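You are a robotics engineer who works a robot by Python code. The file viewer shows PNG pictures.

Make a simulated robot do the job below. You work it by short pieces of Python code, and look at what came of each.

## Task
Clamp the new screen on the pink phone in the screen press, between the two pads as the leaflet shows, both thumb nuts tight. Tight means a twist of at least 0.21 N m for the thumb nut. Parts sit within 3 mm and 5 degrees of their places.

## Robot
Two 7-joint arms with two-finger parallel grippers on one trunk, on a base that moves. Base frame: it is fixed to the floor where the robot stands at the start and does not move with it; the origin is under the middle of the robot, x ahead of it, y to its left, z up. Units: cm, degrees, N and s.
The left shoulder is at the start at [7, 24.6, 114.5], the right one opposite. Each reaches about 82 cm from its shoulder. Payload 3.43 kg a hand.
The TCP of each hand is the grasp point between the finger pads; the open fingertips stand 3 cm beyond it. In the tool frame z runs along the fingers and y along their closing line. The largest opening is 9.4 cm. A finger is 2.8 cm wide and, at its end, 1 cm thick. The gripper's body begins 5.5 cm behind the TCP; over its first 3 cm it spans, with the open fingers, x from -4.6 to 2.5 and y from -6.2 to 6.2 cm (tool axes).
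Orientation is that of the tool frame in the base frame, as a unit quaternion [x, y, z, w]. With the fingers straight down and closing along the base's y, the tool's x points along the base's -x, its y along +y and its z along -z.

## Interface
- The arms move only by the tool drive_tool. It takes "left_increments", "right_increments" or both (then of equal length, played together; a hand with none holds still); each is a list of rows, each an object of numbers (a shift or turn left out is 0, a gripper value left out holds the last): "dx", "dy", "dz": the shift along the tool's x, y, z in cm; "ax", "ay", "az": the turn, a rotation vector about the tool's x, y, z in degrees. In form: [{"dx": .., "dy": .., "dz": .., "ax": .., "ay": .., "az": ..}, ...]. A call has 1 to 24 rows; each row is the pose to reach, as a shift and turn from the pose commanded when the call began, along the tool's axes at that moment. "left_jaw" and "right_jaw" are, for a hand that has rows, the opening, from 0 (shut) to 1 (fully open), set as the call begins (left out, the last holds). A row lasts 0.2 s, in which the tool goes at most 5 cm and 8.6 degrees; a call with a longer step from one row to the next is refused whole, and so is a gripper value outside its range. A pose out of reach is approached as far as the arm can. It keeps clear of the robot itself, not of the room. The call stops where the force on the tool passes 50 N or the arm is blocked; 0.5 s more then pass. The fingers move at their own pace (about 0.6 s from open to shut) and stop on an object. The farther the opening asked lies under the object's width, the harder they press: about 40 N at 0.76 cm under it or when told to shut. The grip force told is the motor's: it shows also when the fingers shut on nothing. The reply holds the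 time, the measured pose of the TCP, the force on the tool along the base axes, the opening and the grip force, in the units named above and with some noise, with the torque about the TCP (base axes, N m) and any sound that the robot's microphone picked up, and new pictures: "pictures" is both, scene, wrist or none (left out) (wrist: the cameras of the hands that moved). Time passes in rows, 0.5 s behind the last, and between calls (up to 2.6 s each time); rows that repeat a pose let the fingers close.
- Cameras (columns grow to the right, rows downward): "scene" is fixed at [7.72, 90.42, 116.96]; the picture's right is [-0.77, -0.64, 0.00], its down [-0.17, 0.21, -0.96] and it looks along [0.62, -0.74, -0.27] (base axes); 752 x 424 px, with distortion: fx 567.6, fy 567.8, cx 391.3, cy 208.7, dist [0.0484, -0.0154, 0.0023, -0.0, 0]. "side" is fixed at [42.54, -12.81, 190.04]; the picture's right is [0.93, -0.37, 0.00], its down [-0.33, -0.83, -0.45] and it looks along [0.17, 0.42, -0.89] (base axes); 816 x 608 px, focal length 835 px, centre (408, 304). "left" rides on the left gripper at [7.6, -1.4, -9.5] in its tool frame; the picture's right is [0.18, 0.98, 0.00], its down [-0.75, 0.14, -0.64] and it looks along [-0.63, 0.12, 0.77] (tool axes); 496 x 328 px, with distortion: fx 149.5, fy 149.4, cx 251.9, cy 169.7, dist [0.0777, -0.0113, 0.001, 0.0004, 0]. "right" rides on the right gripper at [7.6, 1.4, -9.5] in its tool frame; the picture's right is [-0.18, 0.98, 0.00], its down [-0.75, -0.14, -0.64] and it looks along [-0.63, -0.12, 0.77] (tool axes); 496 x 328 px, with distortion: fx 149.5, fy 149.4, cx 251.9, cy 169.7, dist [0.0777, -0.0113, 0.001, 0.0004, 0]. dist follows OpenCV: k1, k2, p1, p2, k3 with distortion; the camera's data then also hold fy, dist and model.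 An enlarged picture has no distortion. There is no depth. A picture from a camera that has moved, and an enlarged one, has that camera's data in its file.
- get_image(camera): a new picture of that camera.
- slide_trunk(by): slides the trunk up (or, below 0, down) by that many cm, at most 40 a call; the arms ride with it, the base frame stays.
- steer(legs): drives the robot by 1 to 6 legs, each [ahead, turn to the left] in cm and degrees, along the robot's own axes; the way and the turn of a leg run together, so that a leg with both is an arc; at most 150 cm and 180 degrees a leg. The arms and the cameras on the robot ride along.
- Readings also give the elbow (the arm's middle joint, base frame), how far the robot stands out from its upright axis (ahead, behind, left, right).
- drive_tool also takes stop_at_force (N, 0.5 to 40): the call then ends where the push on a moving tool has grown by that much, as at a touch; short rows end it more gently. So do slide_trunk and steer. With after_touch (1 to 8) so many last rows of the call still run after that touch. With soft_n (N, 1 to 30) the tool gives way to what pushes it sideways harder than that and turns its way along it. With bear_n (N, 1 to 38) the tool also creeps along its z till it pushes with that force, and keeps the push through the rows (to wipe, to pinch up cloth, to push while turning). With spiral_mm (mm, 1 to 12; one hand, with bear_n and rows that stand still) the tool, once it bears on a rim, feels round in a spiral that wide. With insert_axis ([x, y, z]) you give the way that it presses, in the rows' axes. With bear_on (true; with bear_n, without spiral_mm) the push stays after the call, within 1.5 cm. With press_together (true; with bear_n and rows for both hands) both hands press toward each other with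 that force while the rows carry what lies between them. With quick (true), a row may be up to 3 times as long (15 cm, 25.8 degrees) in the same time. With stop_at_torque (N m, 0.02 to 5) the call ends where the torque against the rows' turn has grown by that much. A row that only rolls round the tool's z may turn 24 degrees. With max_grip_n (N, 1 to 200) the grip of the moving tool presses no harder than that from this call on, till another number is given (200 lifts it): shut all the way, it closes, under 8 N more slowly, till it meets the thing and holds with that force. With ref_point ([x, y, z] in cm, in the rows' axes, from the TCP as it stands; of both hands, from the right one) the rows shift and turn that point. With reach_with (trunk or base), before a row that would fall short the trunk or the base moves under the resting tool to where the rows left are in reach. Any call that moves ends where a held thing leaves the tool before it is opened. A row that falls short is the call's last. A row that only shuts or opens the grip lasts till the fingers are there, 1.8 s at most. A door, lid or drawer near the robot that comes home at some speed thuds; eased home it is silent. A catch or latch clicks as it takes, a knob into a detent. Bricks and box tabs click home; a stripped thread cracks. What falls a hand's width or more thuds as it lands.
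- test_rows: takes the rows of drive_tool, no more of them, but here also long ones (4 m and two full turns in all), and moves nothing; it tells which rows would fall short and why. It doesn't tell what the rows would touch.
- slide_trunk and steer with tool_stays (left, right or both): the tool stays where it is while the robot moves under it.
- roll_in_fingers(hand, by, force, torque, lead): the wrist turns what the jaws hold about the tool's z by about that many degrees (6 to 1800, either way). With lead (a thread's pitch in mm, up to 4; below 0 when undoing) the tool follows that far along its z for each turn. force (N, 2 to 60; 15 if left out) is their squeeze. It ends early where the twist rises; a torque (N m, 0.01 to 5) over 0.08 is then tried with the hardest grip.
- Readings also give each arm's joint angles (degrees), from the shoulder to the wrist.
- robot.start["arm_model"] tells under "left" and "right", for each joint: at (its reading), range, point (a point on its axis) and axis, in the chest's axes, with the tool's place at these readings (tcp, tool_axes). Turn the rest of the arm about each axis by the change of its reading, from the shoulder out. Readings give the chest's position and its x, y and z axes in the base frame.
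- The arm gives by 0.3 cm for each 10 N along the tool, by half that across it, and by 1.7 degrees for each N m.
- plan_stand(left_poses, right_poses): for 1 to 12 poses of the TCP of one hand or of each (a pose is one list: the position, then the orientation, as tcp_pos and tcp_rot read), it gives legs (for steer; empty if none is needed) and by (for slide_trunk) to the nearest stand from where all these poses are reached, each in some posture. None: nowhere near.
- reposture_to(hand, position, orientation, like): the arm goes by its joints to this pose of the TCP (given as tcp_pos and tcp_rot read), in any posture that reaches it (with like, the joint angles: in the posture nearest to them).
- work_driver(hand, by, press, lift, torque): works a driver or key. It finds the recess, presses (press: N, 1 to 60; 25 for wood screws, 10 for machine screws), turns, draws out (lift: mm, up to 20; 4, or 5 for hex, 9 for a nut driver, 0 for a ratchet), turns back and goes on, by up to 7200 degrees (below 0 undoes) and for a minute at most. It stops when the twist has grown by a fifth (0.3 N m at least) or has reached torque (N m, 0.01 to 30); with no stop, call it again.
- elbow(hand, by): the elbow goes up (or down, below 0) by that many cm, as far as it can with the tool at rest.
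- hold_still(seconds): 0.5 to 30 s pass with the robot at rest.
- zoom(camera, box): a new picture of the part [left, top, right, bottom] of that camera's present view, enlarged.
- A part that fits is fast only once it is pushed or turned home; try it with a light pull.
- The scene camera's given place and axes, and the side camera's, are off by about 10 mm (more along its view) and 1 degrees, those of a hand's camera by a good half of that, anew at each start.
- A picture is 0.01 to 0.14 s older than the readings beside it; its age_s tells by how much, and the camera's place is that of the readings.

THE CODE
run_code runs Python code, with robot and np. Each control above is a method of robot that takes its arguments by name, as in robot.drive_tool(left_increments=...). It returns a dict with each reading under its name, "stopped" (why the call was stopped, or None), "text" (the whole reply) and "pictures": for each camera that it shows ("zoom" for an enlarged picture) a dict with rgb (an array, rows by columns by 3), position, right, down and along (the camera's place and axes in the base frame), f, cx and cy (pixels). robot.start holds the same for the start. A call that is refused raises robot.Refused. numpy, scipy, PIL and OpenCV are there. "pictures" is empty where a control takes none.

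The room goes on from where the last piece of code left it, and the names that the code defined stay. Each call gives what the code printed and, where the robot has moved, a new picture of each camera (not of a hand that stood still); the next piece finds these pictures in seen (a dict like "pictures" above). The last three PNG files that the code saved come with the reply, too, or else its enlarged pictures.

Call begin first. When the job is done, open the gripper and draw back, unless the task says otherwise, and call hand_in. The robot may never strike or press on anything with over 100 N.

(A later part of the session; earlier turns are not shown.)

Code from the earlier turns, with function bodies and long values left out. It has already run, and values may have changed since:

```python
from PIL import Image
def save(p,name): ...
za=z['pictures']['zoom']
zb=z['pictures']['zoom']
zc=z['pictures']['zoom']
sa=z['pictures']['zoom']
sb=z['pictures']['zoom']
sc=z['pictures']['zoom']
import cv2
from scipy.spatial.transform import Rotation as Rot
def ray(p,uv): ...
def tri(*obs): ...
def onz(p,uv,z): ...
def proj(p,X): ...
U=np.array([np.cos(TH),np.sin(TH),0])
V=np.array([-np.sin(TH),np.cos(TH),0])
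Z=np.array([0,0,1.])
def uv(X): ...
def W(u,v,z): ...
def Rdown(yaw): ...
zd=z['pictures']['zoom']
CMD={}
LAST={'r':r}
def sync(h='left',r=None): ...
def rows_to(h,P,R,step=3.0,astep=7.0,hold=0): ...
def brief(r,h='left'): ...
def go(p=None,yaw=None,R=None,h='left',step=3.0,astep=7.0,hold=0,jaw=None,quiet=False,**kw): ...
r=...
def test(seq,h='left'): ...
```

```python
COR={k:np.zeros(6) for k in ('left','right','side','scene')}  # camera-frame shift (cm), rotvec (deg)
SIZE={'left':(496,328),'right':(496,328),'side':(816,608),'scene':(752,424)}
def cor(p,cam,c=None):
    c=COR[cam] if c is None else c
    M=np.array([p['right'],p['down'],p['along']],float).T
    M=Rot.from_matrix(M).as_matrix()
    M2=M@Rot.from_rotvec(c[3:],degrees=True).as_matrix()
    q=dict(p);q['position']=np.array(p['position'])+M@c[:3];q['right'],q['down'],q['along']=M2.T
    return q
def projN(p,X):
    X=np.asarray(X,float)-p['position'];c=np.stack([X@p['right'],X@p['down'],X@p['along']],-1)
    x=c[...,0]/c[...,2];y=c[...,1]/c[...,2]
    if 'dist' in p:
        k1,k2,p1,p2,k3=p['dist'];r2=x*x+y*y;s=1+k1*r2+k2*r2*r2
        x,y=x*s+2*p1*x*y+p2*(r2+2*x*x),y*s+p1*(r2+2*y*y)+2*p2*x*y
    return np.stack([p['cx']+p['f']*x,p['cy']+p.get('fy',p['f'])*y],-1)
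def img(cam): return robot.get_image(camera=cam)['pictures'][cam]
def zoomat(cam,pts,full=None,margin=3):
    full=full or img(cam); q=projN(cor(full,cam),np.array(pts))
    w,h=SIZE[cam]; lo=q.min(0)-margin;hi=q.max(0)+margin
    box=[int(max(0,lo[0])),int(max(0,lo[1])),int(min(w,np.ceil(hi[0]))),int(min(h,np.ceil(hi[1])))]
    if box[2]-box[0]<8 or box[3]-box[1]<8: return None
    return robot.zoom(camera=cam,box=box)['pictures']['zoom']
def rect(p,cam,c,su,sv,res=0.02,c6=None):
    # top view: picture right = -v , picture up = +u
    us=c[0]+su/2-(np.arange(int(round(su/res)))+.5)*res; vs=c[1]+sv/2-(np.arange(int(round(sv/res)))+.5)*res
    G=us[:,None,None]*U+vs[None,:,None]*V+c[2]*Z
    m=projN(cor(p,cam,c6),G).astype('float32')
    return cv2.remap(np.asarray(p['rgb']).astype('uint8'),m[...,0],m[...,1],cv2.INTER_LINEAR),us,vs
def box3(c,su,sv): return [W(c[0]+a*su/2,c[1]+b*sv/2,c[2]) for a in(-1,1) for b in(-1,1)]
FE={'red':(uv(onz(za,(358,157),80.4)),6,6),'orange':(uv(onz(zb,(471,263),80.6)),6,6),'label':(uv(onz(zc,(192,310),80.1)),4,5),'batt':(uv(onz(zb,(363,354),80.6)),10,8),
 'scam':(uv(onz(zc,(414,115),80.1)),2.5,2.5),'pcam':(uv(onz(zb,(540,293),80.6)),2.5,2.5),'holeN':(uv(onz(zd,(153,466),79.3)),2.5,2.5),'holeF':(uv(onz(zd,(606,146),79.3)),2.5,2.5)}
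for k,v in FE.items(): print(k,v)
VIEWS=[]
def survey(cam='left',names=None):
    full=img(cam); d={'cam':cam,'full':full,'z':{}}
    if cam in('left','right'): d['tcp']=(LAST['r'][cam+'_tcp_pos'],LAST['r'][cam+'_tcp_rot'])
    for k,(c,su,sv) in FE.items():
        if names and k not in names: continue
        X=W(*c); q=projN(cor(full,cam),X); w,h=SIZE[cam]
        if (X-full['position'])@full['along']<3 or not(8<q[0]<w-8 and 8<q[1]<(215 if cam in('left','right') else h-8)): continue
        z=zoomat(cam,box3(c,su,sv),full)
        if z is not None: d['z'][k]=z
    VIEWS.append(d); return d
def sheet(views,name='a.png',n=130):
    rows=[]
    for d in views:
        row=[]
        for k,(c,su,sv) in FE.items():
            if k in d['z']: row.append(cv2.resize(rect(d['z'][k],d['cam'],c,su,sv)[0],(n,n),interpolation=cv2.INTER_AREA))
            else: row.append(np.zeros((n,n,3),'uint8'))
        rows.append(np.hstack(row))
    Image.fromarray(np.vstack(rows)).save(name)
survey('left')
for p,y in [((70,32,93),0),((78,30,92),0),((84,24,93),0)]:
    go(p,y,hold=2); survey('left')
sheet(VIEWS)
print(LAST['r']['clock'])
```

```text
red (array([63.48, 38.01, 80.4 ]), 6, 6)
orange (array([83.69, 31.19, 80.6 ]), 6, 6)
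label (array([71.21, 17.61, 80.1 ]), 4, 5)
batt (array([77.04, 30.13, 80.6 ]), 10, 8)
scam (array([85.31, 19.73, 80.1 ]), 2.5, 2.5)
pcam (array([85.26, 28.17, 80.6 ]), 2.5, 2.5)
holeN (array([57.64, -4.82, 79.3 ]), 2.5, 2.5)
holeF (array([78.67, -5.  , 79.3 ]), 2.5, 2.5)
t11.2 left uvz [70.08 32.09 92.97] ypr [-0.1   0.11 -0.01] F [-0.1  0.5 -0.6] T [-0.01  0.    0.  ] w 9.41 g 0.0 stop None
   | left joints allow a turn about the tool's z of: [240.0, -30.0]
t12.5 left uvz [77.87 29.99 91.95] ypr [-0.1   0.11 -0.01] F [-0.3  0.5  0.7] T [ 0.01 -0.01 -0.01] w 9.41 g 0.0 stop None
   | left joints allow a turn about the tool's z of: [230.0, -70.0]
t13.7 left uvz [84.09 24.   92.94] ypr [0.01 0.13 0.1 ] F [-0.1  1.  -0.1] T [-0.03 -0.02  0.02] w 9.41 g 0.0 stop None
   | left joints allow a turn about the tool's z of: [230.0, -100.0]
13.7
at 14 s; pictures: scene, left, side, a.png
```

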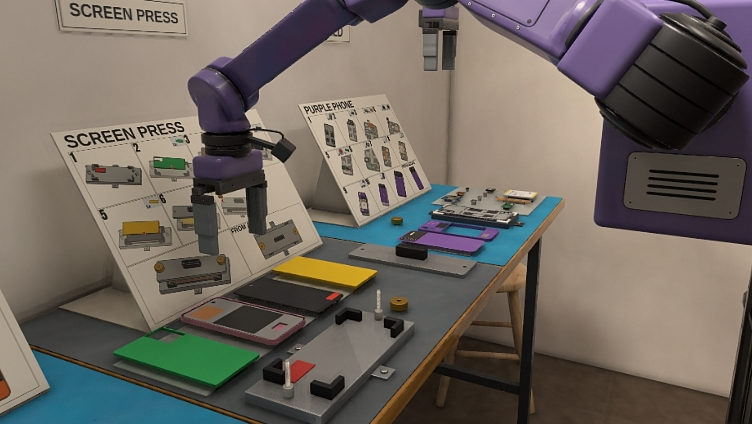

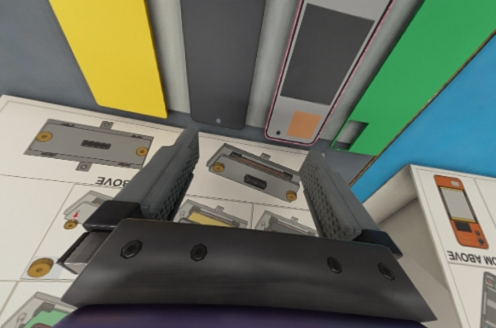

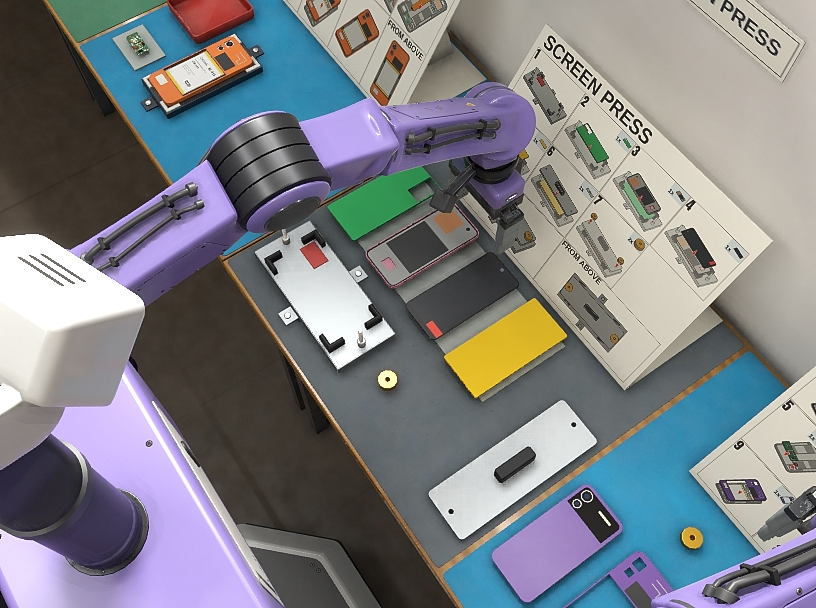

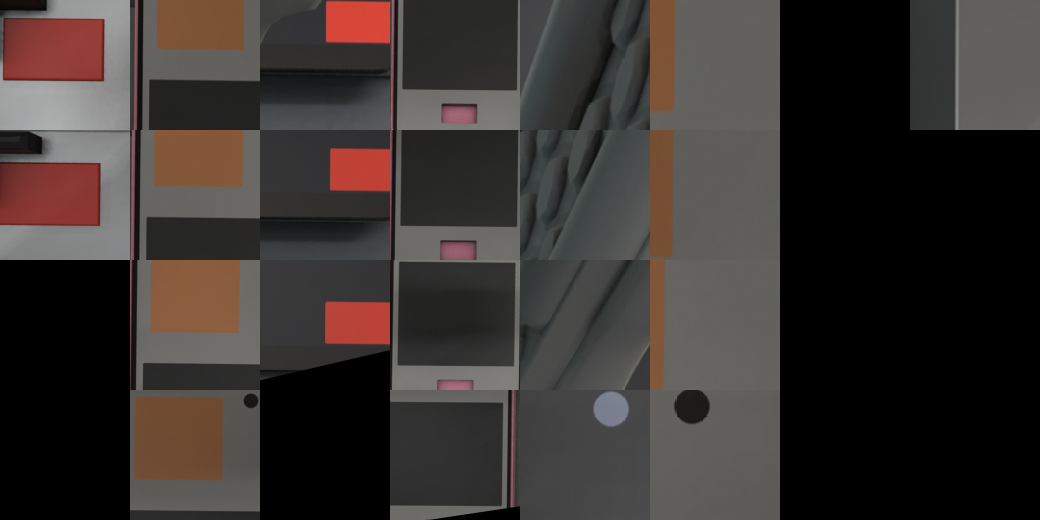

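```python
def blob(p,cam,k,c,su,sv,res=0.02):
    im,us,vs=rect(p,cam,c,su,sv,res); f=im.astype(float); R_,G_,B_=f[...,0],f[...,1],f[...,2]
    valid=(im.max(2)>0)
    if k in('red','label'): s=R_-(G_+B_)/2; ok=(R_-G_)>2.2*(G_-B_)
    elif k=='orange': s=R_-B_; ok=(G_-B_)>0.15*(R_-B_)
    elif k=='scam': s=B_; ok=valid
    else: s=-f.mean(2); ok=valid
    s=cv2.GaussianBlur(s,(0,0),1.0)
    area={'red':12.5,'label':3.2,'orange':16,'batt':58,'scam':.38,'pcam':.38,'holeN':.3,'holeF':.3}[k]/res**2
    sv_=np.sort(s[valid&ok]) if (valid&ok).sum()>area*.5 else None
    if sv_ is None: return None
    hi=sv_[-int(area*.4)]
    lo=0 if k in('red','label') else (8 if k=='orange' else (np.percentile(s[valid],15) if k=='batt' else np.median(s[valid])))
    m=((s>(hi+lo)/2)&valid&(ok if k=='orange' else True)).astype('uint8')
    if k=='batt': m=cv2.morphologyEx(m,cv2.MORPH_OPEN,np.ones((int(.4/res),)*2 if int(.4/res)%2 else (int(.4/res)+1,)*2,'uint8'))
    n,lab,st,ce=cv2.connectedComponentsWithStats(m)
    best=None
    edge=cv2.dilate((~valid).astype('uint8'),np.ones((5,5),'uint8')); edge[0]=edge[-1]=1;edge[:,0]=edge[:,-1]=1
    for i in range(1,n):
        a=st[i,4]/area
        if not .55<a<1.6 or edge[lab==i].any(): continue
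        rr=cv2.minAreaRect(np.argwhere(lab==i)[:,::-1].astype('float32'))
        fill=st[i,4]/((rr[1][0]+1)*(rr[1][1]+1))
        if fill<(.9 if area*res**2>1 else .68): continue
        if best is None or abs(a-1)<abs(best[1]-1): best=(i,a,rr)
    if best is None: return None
    x,y=ce[best[0]]; X=W(us[0]-y*res,vs[0]-x*res,c[2])
    return X,np.array(best[2][1])*res,projN(cor(p,cam),X)
for k in ('red','orange','label'):
    c,su,sv=FE[k];o=[]
    for d in VIEWS:
        b=blob(d['full'],'left',k,c,su+5,sv+5,0.04)
        if b: o.append((d['full'],b[2])); print(k,uv(b[0]),b[1])
    if len(o)>1: X,e=tri(*o); print(' ->',uv(X),e)
```

```text
red [64.15 38.43 80.4 ] [2.8  4.56]
red [63.47 38.67 80.4 ] [2.84 4.68]
 -> [63.34 37.7  82.83] [0.08, 0.08]
orange [86.15 30.84 80.6 ] [3.8  4.04]
orange [85.91 30.94 80.6 ] [3.84 4.04]
orange [85.2  31.11 80.6 ] [3.76 4.  ]
orange [84.43 31.87 80.6 ] [4.05 3.82]
 -> [83.68 30.89 82.64] [0.13, 0.03, 0.08, 0.1]
label [72.46 16.08 80.1 ] [2.97 1.46]
label [71.94 15.91 80.1 ] [1.36 2.96]
 -> [71.02 17.36 82.22] [0.05, 0.05]
at 14 s; pictures: none, as the robot has not moved
```

```python
FE['red']=(np.array([63.34,37.7,82.6]),6,7)
FE['orange']=(np.array([83.68,30.89,82.6]),7,7)
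FE['label']=(np.array([71.02,17.36,82.2]),4,5.5)
FE['batt']=(np.array([76.9,29.9,82.6]),11,9)
FE['scam']=(np.array([85.2,19.5,82.2]),3,3);FE['pcam']=(np.array([85.2,27.9,82.6]),3,3)
FE['holeN']=(np.array([57.5,-4.9,81.4]),3,3);FE['holeF']=(np.array([78.5,-5.1,81.4]),3,3)
VIEWS.clear()
def tilt(yaw,ax=0,ay=0): return Rdown(13.2+yaw)*Rot.from_rotvec([ax,ay,0],degrees=True)
plan=[((80,26,94),tilt(0)),((74,24,94),tilt(0)),((72,24,97),tilt(0,0,20)),((68,32,94),tilt(0)),((72,30,95),tilt(0,18,0)),((72,26,95),tilt(0,-18,0)),((74,26,95),tilt(45)),((74,30,95),tilt(-45)),((72,28,95),tilt(-90)),((66,32,94),tilt(-90)),((70,28,95),tilt(-135)),((70,28,96),tilt(-90,0,18))]
for p,R in plan:
    go(p,R=R,hold=3,quiet=True); survey('left')
brief(LAST['r'])
sheet(VIEWS,n=90)
```

```text
t36.3 left uvz [70.   27.83 95.86] ypr [-90.88  17.51  -4.33] F [ 0.1  0.4 -0.5] T [-0.01 -0.02  0.01] w 9.41 g 0.0 stop None
   | left joints allow a turn about the tool's z of: [170.0, -130.0]
at 36 s; pictures: scene, left, side, a.png
```

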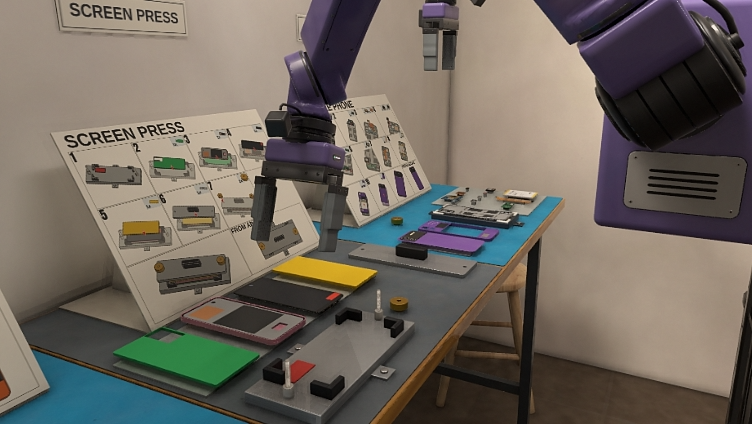

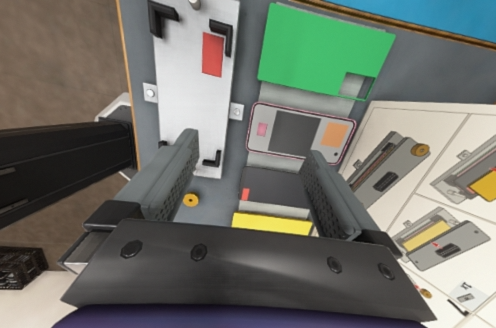

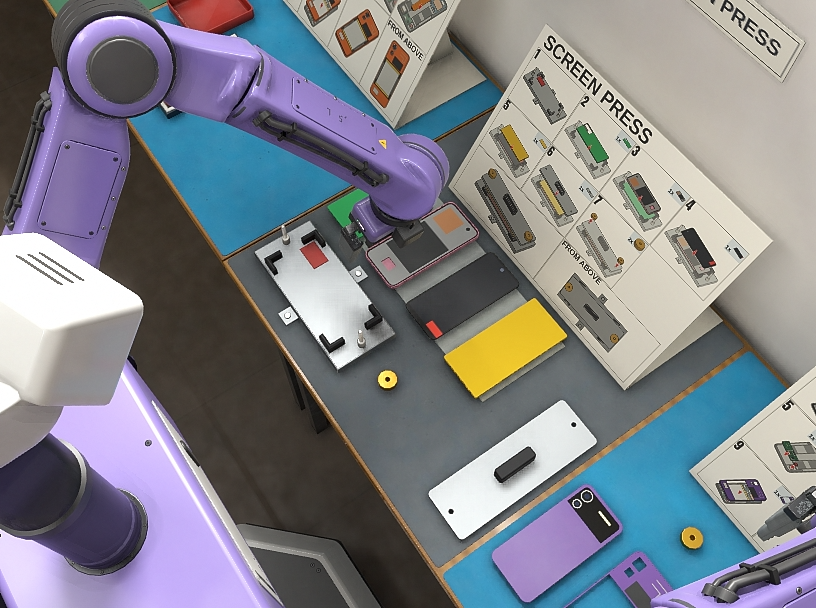

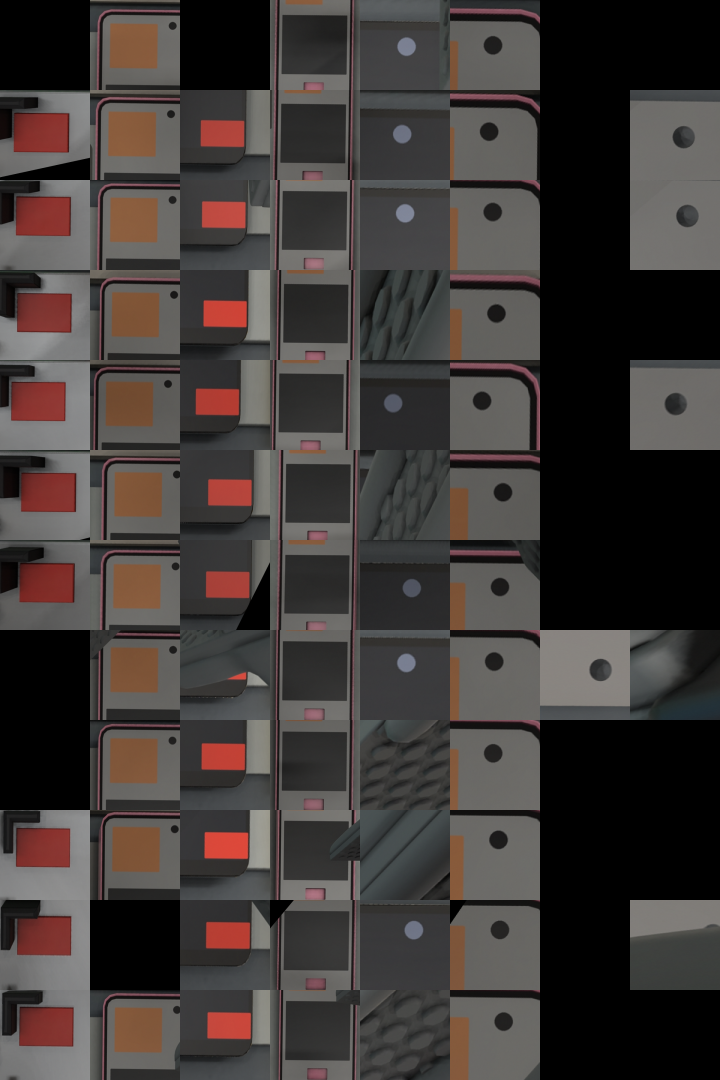

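```python
from scipy.optimize import least_squares
def collect(views):
    O=[]
    for i,d in enumerate(views):
        for k,p in d['z'].items():
            c,su,sv=FE[k]; b=blob(p,d['cam'],k,c,su,sv,0.01 if su<5 else 0.02)
            if b: O.append((i,k,p,b[2],b[1]))
    return O
def ba(O,cam='left',pv=None):
    ks=sorted({o[1] for o in O}); nv=max(o[0] for o in O)+1
    def res(x):
        c=x[:6];out=[]
        for i,k,p,q,_ in O:
            j=ks.index(k);X=x[6+3*j:9+3*j]
            o,d=ray(cor(p,cam,c),q); e=(X-o)-((X-o)@d)*d; out+=list(e/0.02)
        out+=list(c[:3]/0.6)+list(c[3:]/0.6)
        for j,k in enumerate(ks): out+=list((x[6+3*j:9+3*j]-W(*FE[k][0]))/5)
        return np.array(out)
    x0=np.concatenate([COR[cam]]+[W(*FE[k][0]) for k in ks])
    s=least_squares(res,x0,loss='soft_l1')
    cov=np.linalg.inv(s.jac.T@s.jac); sd=np.sqrt(np.diag(cov))
    print('cor',s.x[:6],'sd',sd[:6])
    for j,k in enumerate(ks): print(k,uv(s.x[6+3*j:9+3*j]),sd[6+3*j:9+3*j])
    e=np.linalg.norm(res(s.x)[:3*len(O)].reshape(-1,3),axis=1)*0.02
    for i in range(nv): print(i,[(o[1],round(float(x),3)) for o,x in zip(O,e) if o[0]==i])
    return s.x[:6],{k:uv(s.x[6+3*j:9+3*j]) for j,k in enumerate(ks)}
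O=collect(VIEWS); c,PT=ba(O)
```

```text
cor [-0.04 -0.48  1.05  0.21 -0.2  -0.37] sd [0.04 0.04 0.03 0.08 0.07 0.06]
batt [77.15 29.77 81.7 ] [0.02 0.02 0.04]
holeF [78.62 -5.13 80.82] [0.1  0.16 0.15]
holeN [58.08 -4.83 81.01] [0.1  4.38 2.44]
label [71.31 17.35 81.27] [0.02 0.02 0.04]
orange [83.7  30.81 81.69] [0.02 0.02 0.04]
pcam [85.27 27.84 81.7 ] [0.03 0.02 0.04]
red [63.7  37.58 81.52] [0.02 0.02 0.05]
scam [85.22 19.48 81.42] [0.04 0.03 0.06]
0 [('orange', 0.019), ('batt', 0.036), ('scam', 0.06), ('pcam', 0.021)]
1 [('red', 0.122), ('orange', 0.087), ('label', 0.081), ('batt', 0.094), ('scam', 0.083), ('pcam', 0.091), ('holeF', 0.064)]
2 [('red', 0.01), ('orange', 0.029), ('label', 0.008), ('batt', 0.024), ('scam', 0.03), ('pcam', 0.036), ('holeF', 0.021)]
3 [('red', 0.012), ('orange', 0.04), ('label', 0.029), ('batt', 0.035), ('pcam', 0.047)]
4 [('red', 0.139), ('orange', 0.103), ('label', 0.092), ('batt', 0.112), ('scam', 0.115), ('pcam', 0.116), ('holeF', 0.046)]
5 [('red', 0.034), ('orange', 0.036), ('label', 0.081), ('batt', 0.044), ('pcam', 0.037)]
6 [('red', 0.104), ('orange', 0.073), ('label', 0.057), ('batt', 0.079), ('scam', 0.094), ('pcam', 0.068)]
7 [('orange', 0.186), ('batt', 0.19), ('scam', 0.15), ('pcam', 0.171), ('holeN', 0.0)]
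8 [('orange', 0.031), ('label', 0.051), ('batt', 0.041), ('pcam', 0.037)]
9 [('red', 0.029), ('orange', 0.064), ('label', 0.037), ('pcam', 0.068)]
10 [('red', 0.088), ('label', 0.066), ('scam', 0.009), ('pcam', 0.057)]
11 [('red', 0.059), ('orange', 0.036), ('label', 0.052), ('scam', 0.489), ('pcam', 0.031)]
at 36 s; pictures: none, as the robot has not moved
```

```python
COR['left']=c.copy()
for k in PT: FE[k]=(PT[k],)+FE[k][1:]
go((58,50,98),0,hold=2)
# coarse fixed-camera corrections from manual picks
man={'side':[(za,(358,157),'red'),(zb,(471,263),'orange'),(zc,(192,310),'label'),(zb,(540,293),'pcam'),(zc,(414,115),'scam'),(zd,(606,146),'holeF')],
     'scene':[(sa,(283,265),'red'),(sb,(352,114),'orange'),(sc,(422,253),'label'),(sb,(376,81),'pcam'),(sc,(116,211),'scam'),(sc,(535,76),'holeF')]}
for cam in man:
    f=lambda c:np.concatenate([(projN(cor(p,cam,c),W(*PT[k]))-q)/2 for p,q,k in man[cam]]+[c[:3]/1.2,c[3:]/1.])
    s=least_squares(f,np.zeros(6));COR[cam]=s.x;print(cam,s.x,s.fun)
FV=[survey('side'),survey('scene')]; del VIEWS[-2:]
sheet(FV)
```

```text
t39.7 left uvz [58.01 50.07 97.99] ypr [ 0.01 -0.14 -0.21] F [-0.7 -0.2 -0.3] T [-0.02 -0.03 -0.01] w 9.41 g 0.1 stop None
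   | left joints allow a turn about the tool's z of: [160.0, -230.0]
side [ 0.18 -0.24 -0.01  0.05  0.05 -0.06] [ 0.3  -0.29  0.09  0.4  -0.11  0.03  0.04  0.09 -0.69 -0.52  0.33  0.2   0.15 -0.2  -0.01  0.05  0.05 -0.06]
scene [-0.23  0.35  0.55  0.83  0.86 -0.17] [-1.11 -0.17  0.55  1.07  1.45  0.17 -0.32  0.06  0.25 -1.27 -1.    0.14 -0.19  0.29  0.46  0.83  0.86 -0.17]
at 40 s; pictures: scene, left, side, a.png
```

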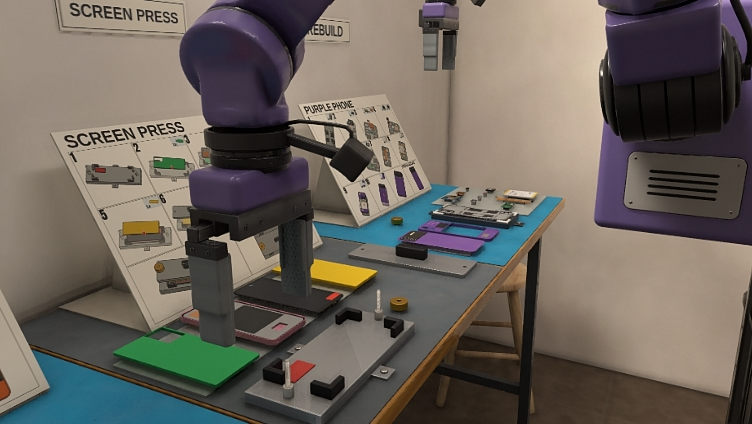

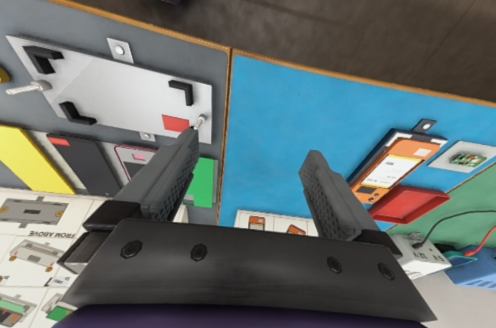

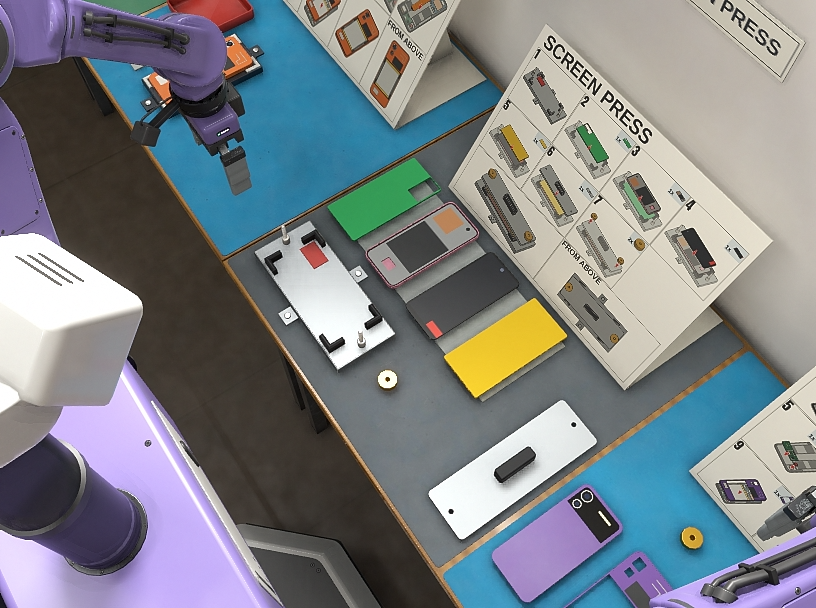

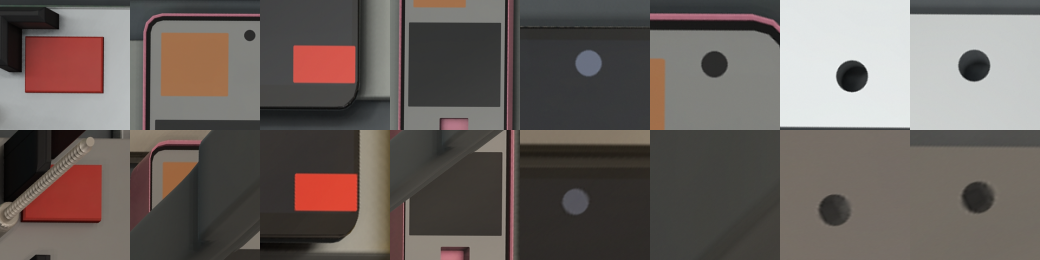

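```python
go((52,47,104),0,hold=2)
FV[1]=survey('scene'); del VIEWS[-1]
sheet(FV,'c.png')
sA,e=tri((cor(za,'side'),(261,67)),(cor(sa,'scene'),(251,235)));print(uv(sA),e)
sB,e=tri((cor(za,'side'),(502,394)),(cor(sa,'scene'),(518,31)));print(uv(sB),e)
def crop(p,cam,X,w,h,k=1):
    q=projN(cor(p,cam),X); q2=dict(p); x0=int(q[0]-w/2/k);y0=int(q[1]-h/2/k)
    M=np.array([[k,0,-x0*k+(k-1)/2],[0,k,-y0*k+(k-1)/2]],float)
    q2['rgb']=cv2.warpAffine(np.asarray(p['rgb']).astype('uint8'),M,(w,h),flags=cv2.INTER_CUBIC)
    q2['f']=p['f']*k;q2['cx']=p['cx']*k+M[0,2];q2['cy']=p['cy']*k+M[1,2]
    return q2
def zoom6(cam,X,full=None,k=6):
    full=full or img(cam); q=projN(cor(full,cam),X); w,h=SIZE[cam]; a,b=w/k/2,h/k/2
    q=np.clip(q,[a,b],[w-a,h-b])
    return robot.zoom(camera=cam,box=[float(q[0]-a),float(q[1]-b),float(q[0]+a),float(q[1]+b)])['pictures']['zoom']
ST={}
for n,X in (('A',sA),('B',sB)):
    for cam in ('side','scene'): ST[n,cam]=crop(zoom6(cam,X-2*Z),cam,X-2*Z,400,600,2)
Image.fromarray(np.hstack([ST['A','side']['rgb'],ST['A','scene']['rgb']])).save('a.png')
Image.fromarray(np.hstack([ST['B','side']['rgb'],ST['B','scene']['rgb']])).save('b.png')
```

```text
t41.2 left uvz [ 52.09  47.03 104.01] ypr [ 0.01 -0.03 -0.23] F [0.2 0.3 0.3] T [ 0.   -0.04 -0.02] w 9.41 g 0.1 stop None
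   | left joints allow a turn about the tool's z of: [130.0, -60.0]
[61.62 42.11 85.64] [0.03, 0.03]
[61.49 21.39 85.66] [0.03, 0.03]
at 41 s; pictures: scene, left, side, c.png, a.png, b.png
```

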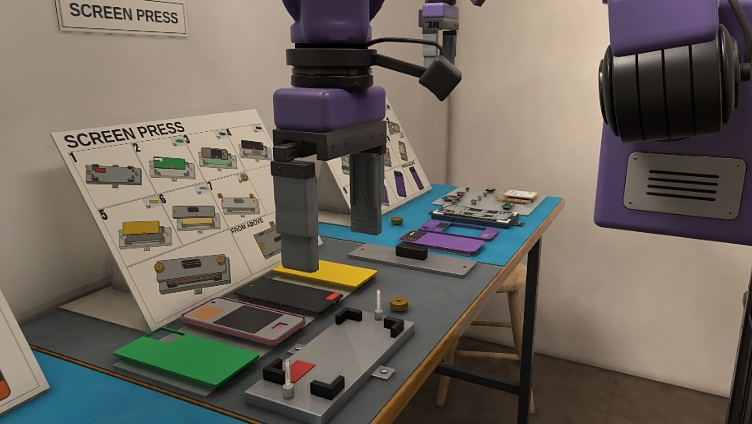

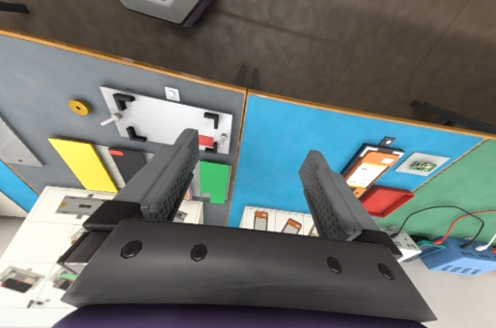

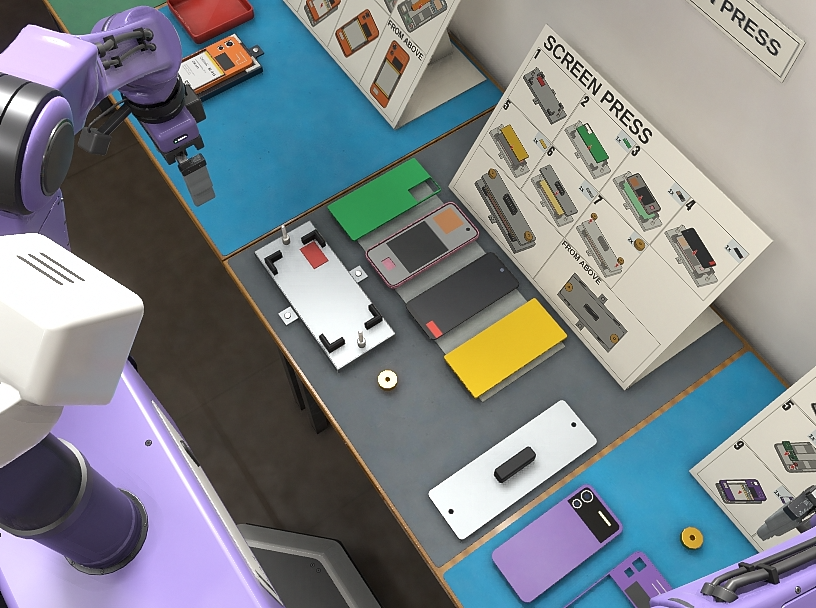

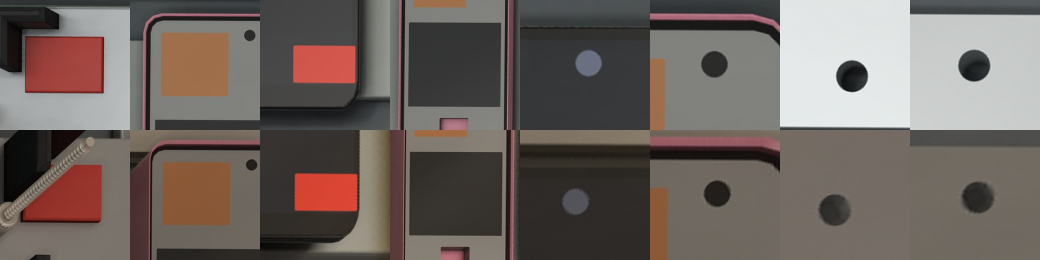

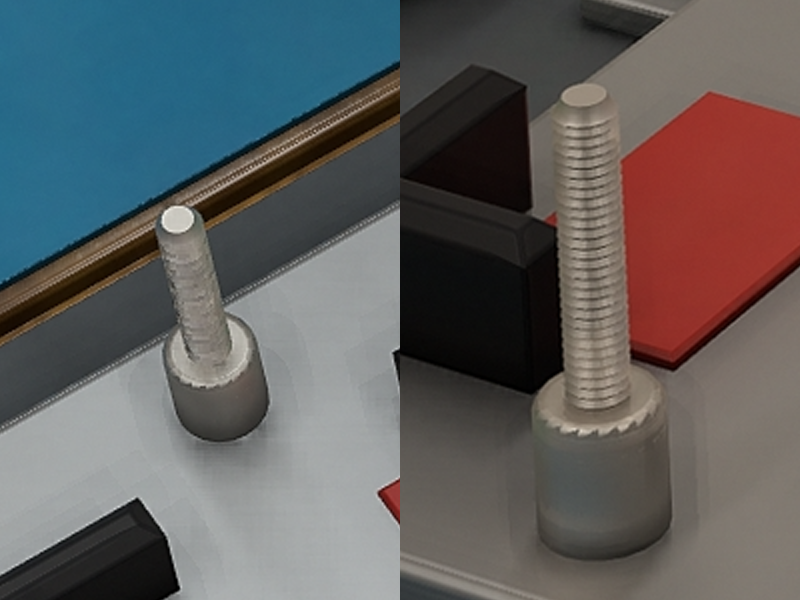

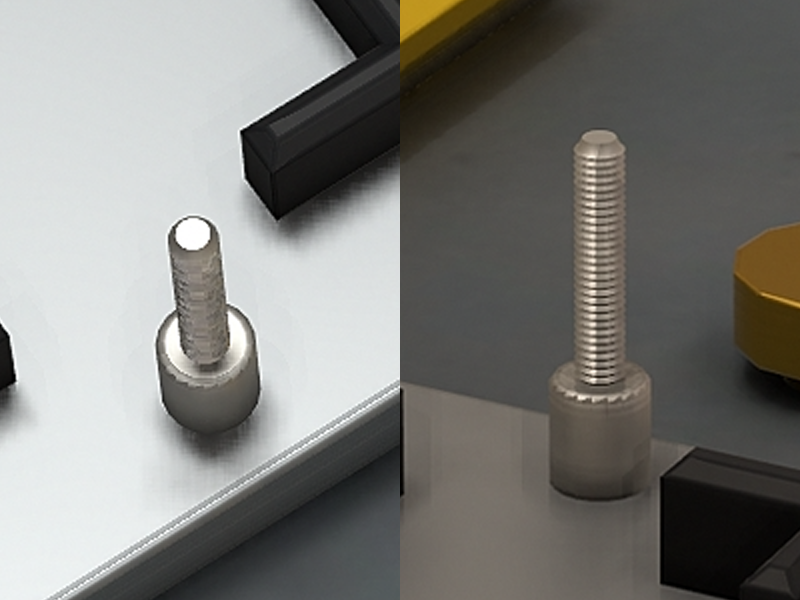

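```python
FE['holeN']=(np.array([57.75,-4.8,80.8]),3,3)
O=[o for o in collect(VIEWS) if not(o[0]==11 and o[1]=='scam')]
OF=[(d['cam'],o[1],o[2],o[3]) for d in FV for o in collect([d]) if not(d['cam']=='scene' and o[1]=='red')]
print([(o[0],o[1]) for o in OF])
OF+=[('side','A',ST['A','side'],(177,219)),('scene','A',ST['A','scene'],(183.5,95.5)),('side','B',ST['B','side'],(192.5,234)),('scene','B',ST['B','scene'],(199,136.5))]
OF+=[('side','A0',ST['A','side'],(210.5,349)),('scene','A0',ST['A','scene'],(198,396)),('side','B0',ST['B','side'],(206.5,343)),('scene','B0',ST['B','scene'],(200,378))]
ks=sorted({o[1] for o in O}|{o[1] for o in OF}); nv=len(VIEWS)
X0={k:W(*FE[k][0]) for k in FE}; X0.update(A=sA,B=sB,A0=sA-3*Z,B0=sB-3*Z)
def unpack(x):
    return {'left':x[:6],'side':x[6:12],'scene':x[12:18]},x[18:18+6*nv].reshape(nv,6),dict(zip(ks,x[18+6*nv:].reshape(-1,3)))
def res(x):
    C,D,P=unpack(x);out=[]
    for i,k,p,q,_ in O:
        p2=cor(p,'left',C['left']);T=np.array(VIEWS[i]['tcp'][0]);Rd=Rot.from_rotvec(D[i,3:],degrees=True)
        X=Rd.apply(P[k]-T)+T+D[i,:3]
        dist=np.linalg.norm(X-p2['position'])
        out+=list((projN(p2,X)-q)/p['f']*dist/0.01)
    for cam,k,p,q in OF:
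        p2=cor(p,cam,C[cam]);dist=np.linalg.norm(P[k]-p2['position'])
        out+=list((projN(p2,P[k])-q)/p['f']*dist/(0.03 if k in('A0','B0') else 0.012))
    out+=list(C['left']/[.5,.5,.8,.6,.6,.6])+list(C['side']/[1,1,1.5,1,1,1])+list(C['scene']/[1,1,1.5,1,1,1])
    out+=list((D/[.06,.06,.06,.1,.1,.1]).ravel())
    out+=[(P['A'][2]-P['B'][2])/.01,(P['holeN'][2]-P['holeF'][2])/.01,(P['orange'][2]-P['pcam'][2])/.02,(P['label'][2]-P['scam'][2])/.02]+list((P['A']-P['A0'])[:2]/.01)+list((P['B']-P['B0'])[:2]/.01)
    return np.array(out)
x0=np.concatenate([COR['left'],COR['side'],COR['scene'],np.zeros(6*nv)]+[X0[k] for k in ks])
s=least_squares(res,x0,loss='soft_l1',max_nfev=30)
C,D,P=unpack(s.x); sd=np.sqrt(np.diag(np.linalg.inv(s.jac.T@s.jac)));Cs,Ds,Ps=unpack(sd)
for k in C: print(k,C[k],Cs[k])
print(D)
for k in P: print(k,uv(P[k]),Ps[k])
print(s.fun[:2*len(O)].std(), s.fun[2*len(O):2*len(O)+2*len(OF)], s.fun[-8:])
```

```text
[('side', 'red'), ('side', 'orange'), ('side', 'label'), ('side', 'batt'), ('side', 'scam'), ('side', 'pcam'), ('side', 'holeN'), ('side', 'holeF'), ('scene', 'orange'), ('scene', 'label'), ('scene', 'batt'), ('scene', 'scam'), ('scene', 'pcam'), ('scene', 'holeN'), ('scene', 'holeF')]
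left [-0.09 -0.58  1.05 -0.01 -0.06 -0.31] [0.04 0.08 0.12 0.06 0.11 0.14]
side [ 0.21  0.28  0.41  0.31  0.03 -0.11] [0.26 0.22 0.56 0.1  0.11 0.15]
scene [ 0.36  0.22  0.62  0.73  0.51 -0.04] [0.22 0.15 0.37 0.05 0.17 0.06]
[[-0.03 -0.05  0.05 -0.04 -0.    0.  ]
 [-0.02  0.05  0.    0.09  0.04 -0.03]
 [-0.01  0.01 -0.01 -0.06 -0.01 -0.  ]
 [-0.02 -0.03 -0.04  0.03  0.04 -0.01]
 [ 0.04  0.09  0.02  0.01 -0.02  0.03]
 [ 0.03 -0.01 -0.01 -0.02 -0.05  0.04]
 [ 0.01 -0.07 -0.08 -0.03  0.01  0.  ]
 [ 0.16  0.01  0.04  0.   -0.08  0.04]
 [-0.02  0.04 -0.02 -0.02  0.01 -0.01]
 [-0.02 -0.01 -0.01 -0.06  0.04 -0.02]
 [-0.06 -0.04  0.05  0.04 -0.09  0.  ]
 [ 0.03  0.04  0.    0.01  0.01 -0.03]]
A [61.57 42.01 85.69] [0.08 0.07 0.13]
A0 [61.57 42.01 82.7 ] [0.08 0.07 0.14]
B [61.45 21.32 85.7 ] [0.06 0.06 0.13]
B0 [61.45 21.32 82.69] [0.06 0.07 0.14]
batt [77.13 29.77 81.77] [0.04 0.03 0.14]
holeF [78.57 -5.01 80.82] [0.11 0.17 0.14]
holeN [57.89 -4.88 80.82] [0.12 0.18 0.14]
label [71.32 17.39 81.32] [0.05 0.06 0.14]
orange [83.66 30.81 81.78] [0.06 0.05 0.14]
pcam [85.22 27.86 81.78] [0.07 0.05 0.14]
red [63.72 37.58 81.55] [0.06 0.05 0.14]
scam [85.27 19.49 81.32] [0.08 0.06 0.14]
0.35288350749657005 [-0.3  -0.37 -0.06  0.31  0.25 -0.07 -0.29  0.88  0.01 -0.33  0.15 -0.52 -0.08 -0.    0.05 -0.05 -0.06  0.1  -0.21 -0.07  0.46  0.81 -0.08 -0.17 -0.31 -0.54
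 -0.18 -0.23  0.16  0.18  0.12  0.05 -0.12 -0.25  0.28 -0.15  0.08  0.22 -0.61 -0.28  0.06  0.21 -0.34  0.08 -0.09 -0.03] [-0.14 -0.14 -0.15 -0.12 -0.19  0.14 -0.09  0.02]
at 41 s; pictures: none, as the robot has not moved
```

```python
for k in C: COR[k]=C[k].copy()
PT={k:uv(P[k]) for k in P}
def tiles(cam,c,su,sv,k=6,dz=1.5):
    full=img(cam);w,h=SIZE[cam];a,b=w/k,h/k
    pts=box3((c[0],c[1],c[2]-dz),su,sv)+box3((c[0],c[1],c[2]+dz),su,sv)
    q=projN(cor(full,cam),np.array(pts));lo=np.maximum(q.min(0),0);hi=np.minimum(q.max(0),[w,h])
    nx=max(1,int(np.ceil((hi[0]-lo[0])/(a*.9))));ny=max(1,int(np.ceil((hi[1]-lo[1])/(b*.9))));T=[]
    for i in range(nx):
        for j in range(ny):
            x=lo[0]+(hi[0]-lo[0])*(i+.5)/nx;y=lo[1]+(hi[1]-lo[1])*(j+.5)/ny
            x=np.clip(x,a/2,w-a/2);y=np.clip(y,b/2,h-b/2)
            T.append(robot.zoom(camera=cam,box=[float(x-a/2),float(y-b/2),float(x+a/2),float(y+b/2)])['pictures']['zoom'])
    return (cam,T)
def sample(TT,G):
    cam,T=TT; out=np.zeros(G.shape[:-1]+(3,),'uint8');best=np.zeros(G.shape[:-1])
    for p in T:
        m=projN(cor(p,cam),G).astype('float32');h,w=p['rgb'].shape[:2]
        d=np.minimum(np.minimum(m[...,0],w-1-m[...,0]),np.minimum(m[...,1],h-1-m[...,1]))
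        s=d>best
        if s.any():
            im=cv2.remap(np.asarray(p['rgb']).astype('uint8'),m[...,0],m[...,1],cv2.INTER_LINEAR);out[s]=im[s];best[s]=d[s]
    return out
def ortho(TT,c,su,sv,res=0.02,grid=True,gain=1.0):
    us=c[0]+su/2-(np.arange(int(round(su/res)))+.5)*res; vs=c[1]+sv/2-(np.arange(int(round(sv/res)))+.5)*res
    im=sample(TT,us[:,None,None]*U+vs[None,:,None]*V+c[2]*Z)
    if gain!=1: im=(255*(im/255.)**(1/gain)).astype('uint8')
    if grid:
        for u in range(int(np.ceil(us[-1])),int(us[0])+1):
            y=int(round((us[0]-u)/res));cv2.line(im,(0,y),(10,y),(0,255,255),1);cv2.putText(im,str(u),(12,y+4),0,.35,(0,255,255),1)
        for v in range(int(np.ceil(vs[-1])),int(vs[0])+1):
            x=int(round((vs[0]-v)/res));cv2.line(im,(x,0),(x,10),(0,255,255),1);cv2.putText(im,str(v),(x-7,22),0,.35,(0,255,255),1)
    return im
def show(im,name): Image.fromarray(im).save(name)
import time;t=time.time()
TPs=tiles('side',(61.5,31.7,82),11,25);TPc=tiles('scene',(61.5,31.7,82),11,25)
TQs=tiles('side',(78.5,25,81.5),19,41,dz=.5);TQc=tiles('scene',(78.5,25,81.5),19,41,dz=.5)
print(time.time()-t,len(TPs[1]),len(TPc[1]),len(TQs[1]),len(TQc[1]))
show(ortho(TPs,(61.5,31.7,81.45),12,26,.02,gain=1.5),'a.png')
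show(ortho(TPc,(61.5,31.7,81.45),12,26,.02,gain=1.8),'b.png')
show(ortho(TQs,(78.5,25,81.5),20,42,.03),'c.png')
```

```text
30.423948764801025 4 6 9 9
at 41 s; pictures: a.png, b.png, c.png
```

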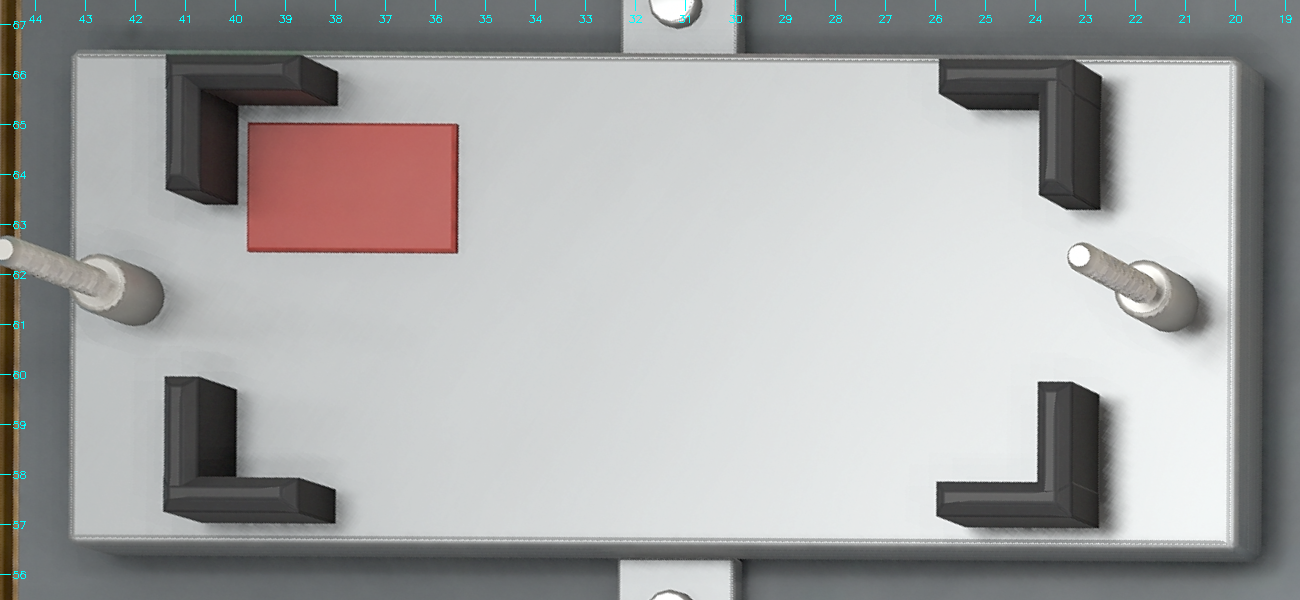

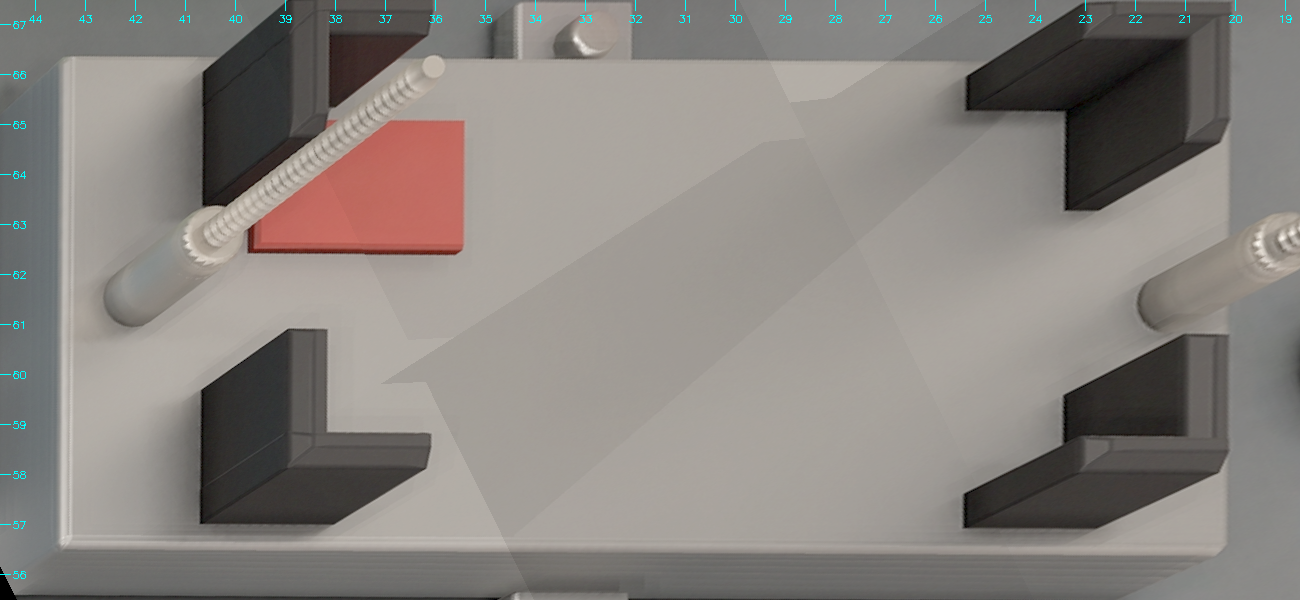

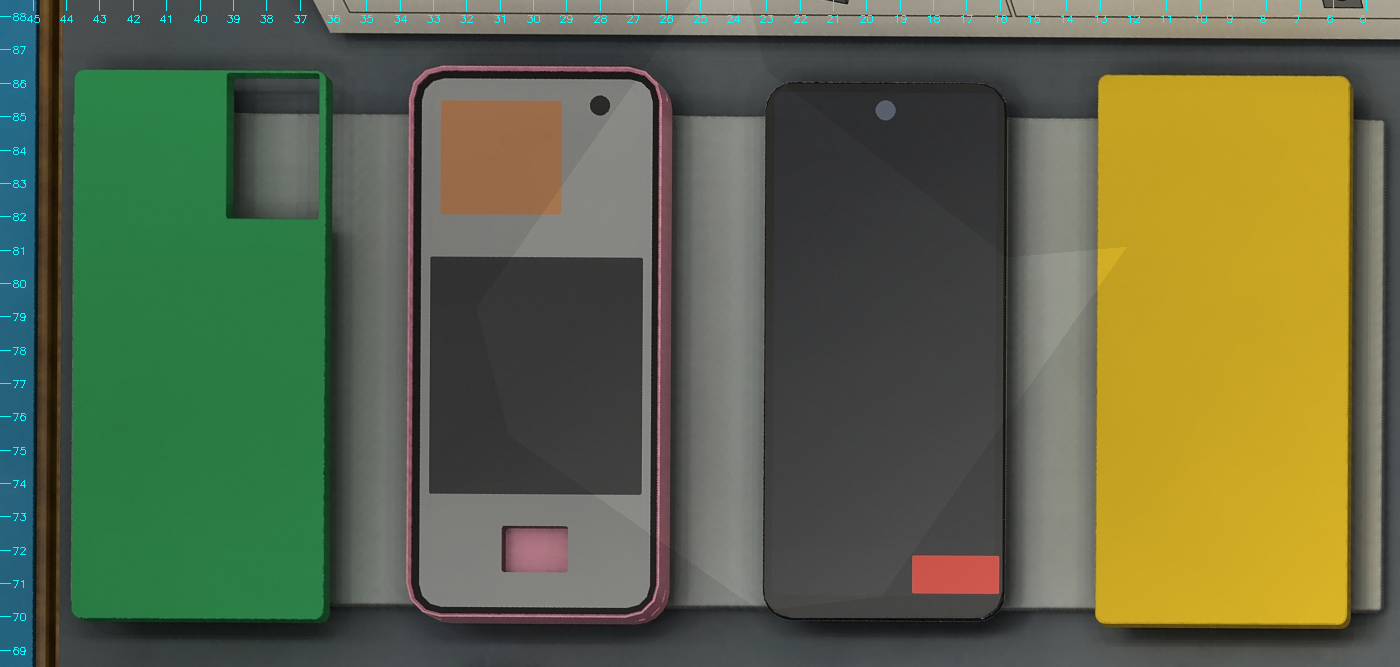

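```python
def elev(TT,fix,val,c,z0,z1,s,res=0.01,gain=1.6):
    zs=z1-(np.arange(int(round((z1-z0)/res)))+.5)*res; a=c+s/2-(np.arange(int(round(s/res)))+.5)*res
    G=zs[:,None,None]*Z+(a[None,:,None]*U+val*V if fix=='v' else a[None,:,None]*V+val*U)
    im=sample(TT,G); im=(255*(im/255.)**(1/gain)).astype('uint8')
    for z in np.arange(np.ceil(z0*2)/2,z1,.5):
        y=int(round((z1-z)/res));cv2.line(im,(0,y),(10,y),(0,255,255),1);cv2.putText(im,'%.1f'%z,(12,y+4),0,.35,(0,255,255),1)
    for v in range(int(np.ceil(a[-1])),int(a[0])+1):
        x=int(round((a[0]-v)/res));cv2.line(im,(x,0),(x,10),(0,255,255),1);cv2.putText(im,str(v),(x-7,22),0,.35,(0,255,255),1)
    return im
rows=[]
for v,z in ((43.8,81.55),(33.65,81.9),(23.05,81.32),(13.1,81.45)):
    rows.append(np.hstack([ortho(TQs,(70.7,v-3.7,z),3,9,.0125,gain=1.6),ortho(TQc,(70.7,v-3.7,z),3,9,.0125,gain=2)]))
show(np.vstack(rows),'a.png')
rows=[]
for v,z in ((43.8,81.55),(33.65,81.9),(23.05,81.32),(13.1,81.45)):
    rows.append(np.hstack([ortho(TQs,(85.5,v-3.7,z),3,9,.0125,gain=1.6),ortho(TQc,(85.5,v-3.7,z),3,9,.0125,gain=2)]))
show(np.vstack(rows),'b.png')
```

```text
at 41 s; pictures: a.png, b.png
```

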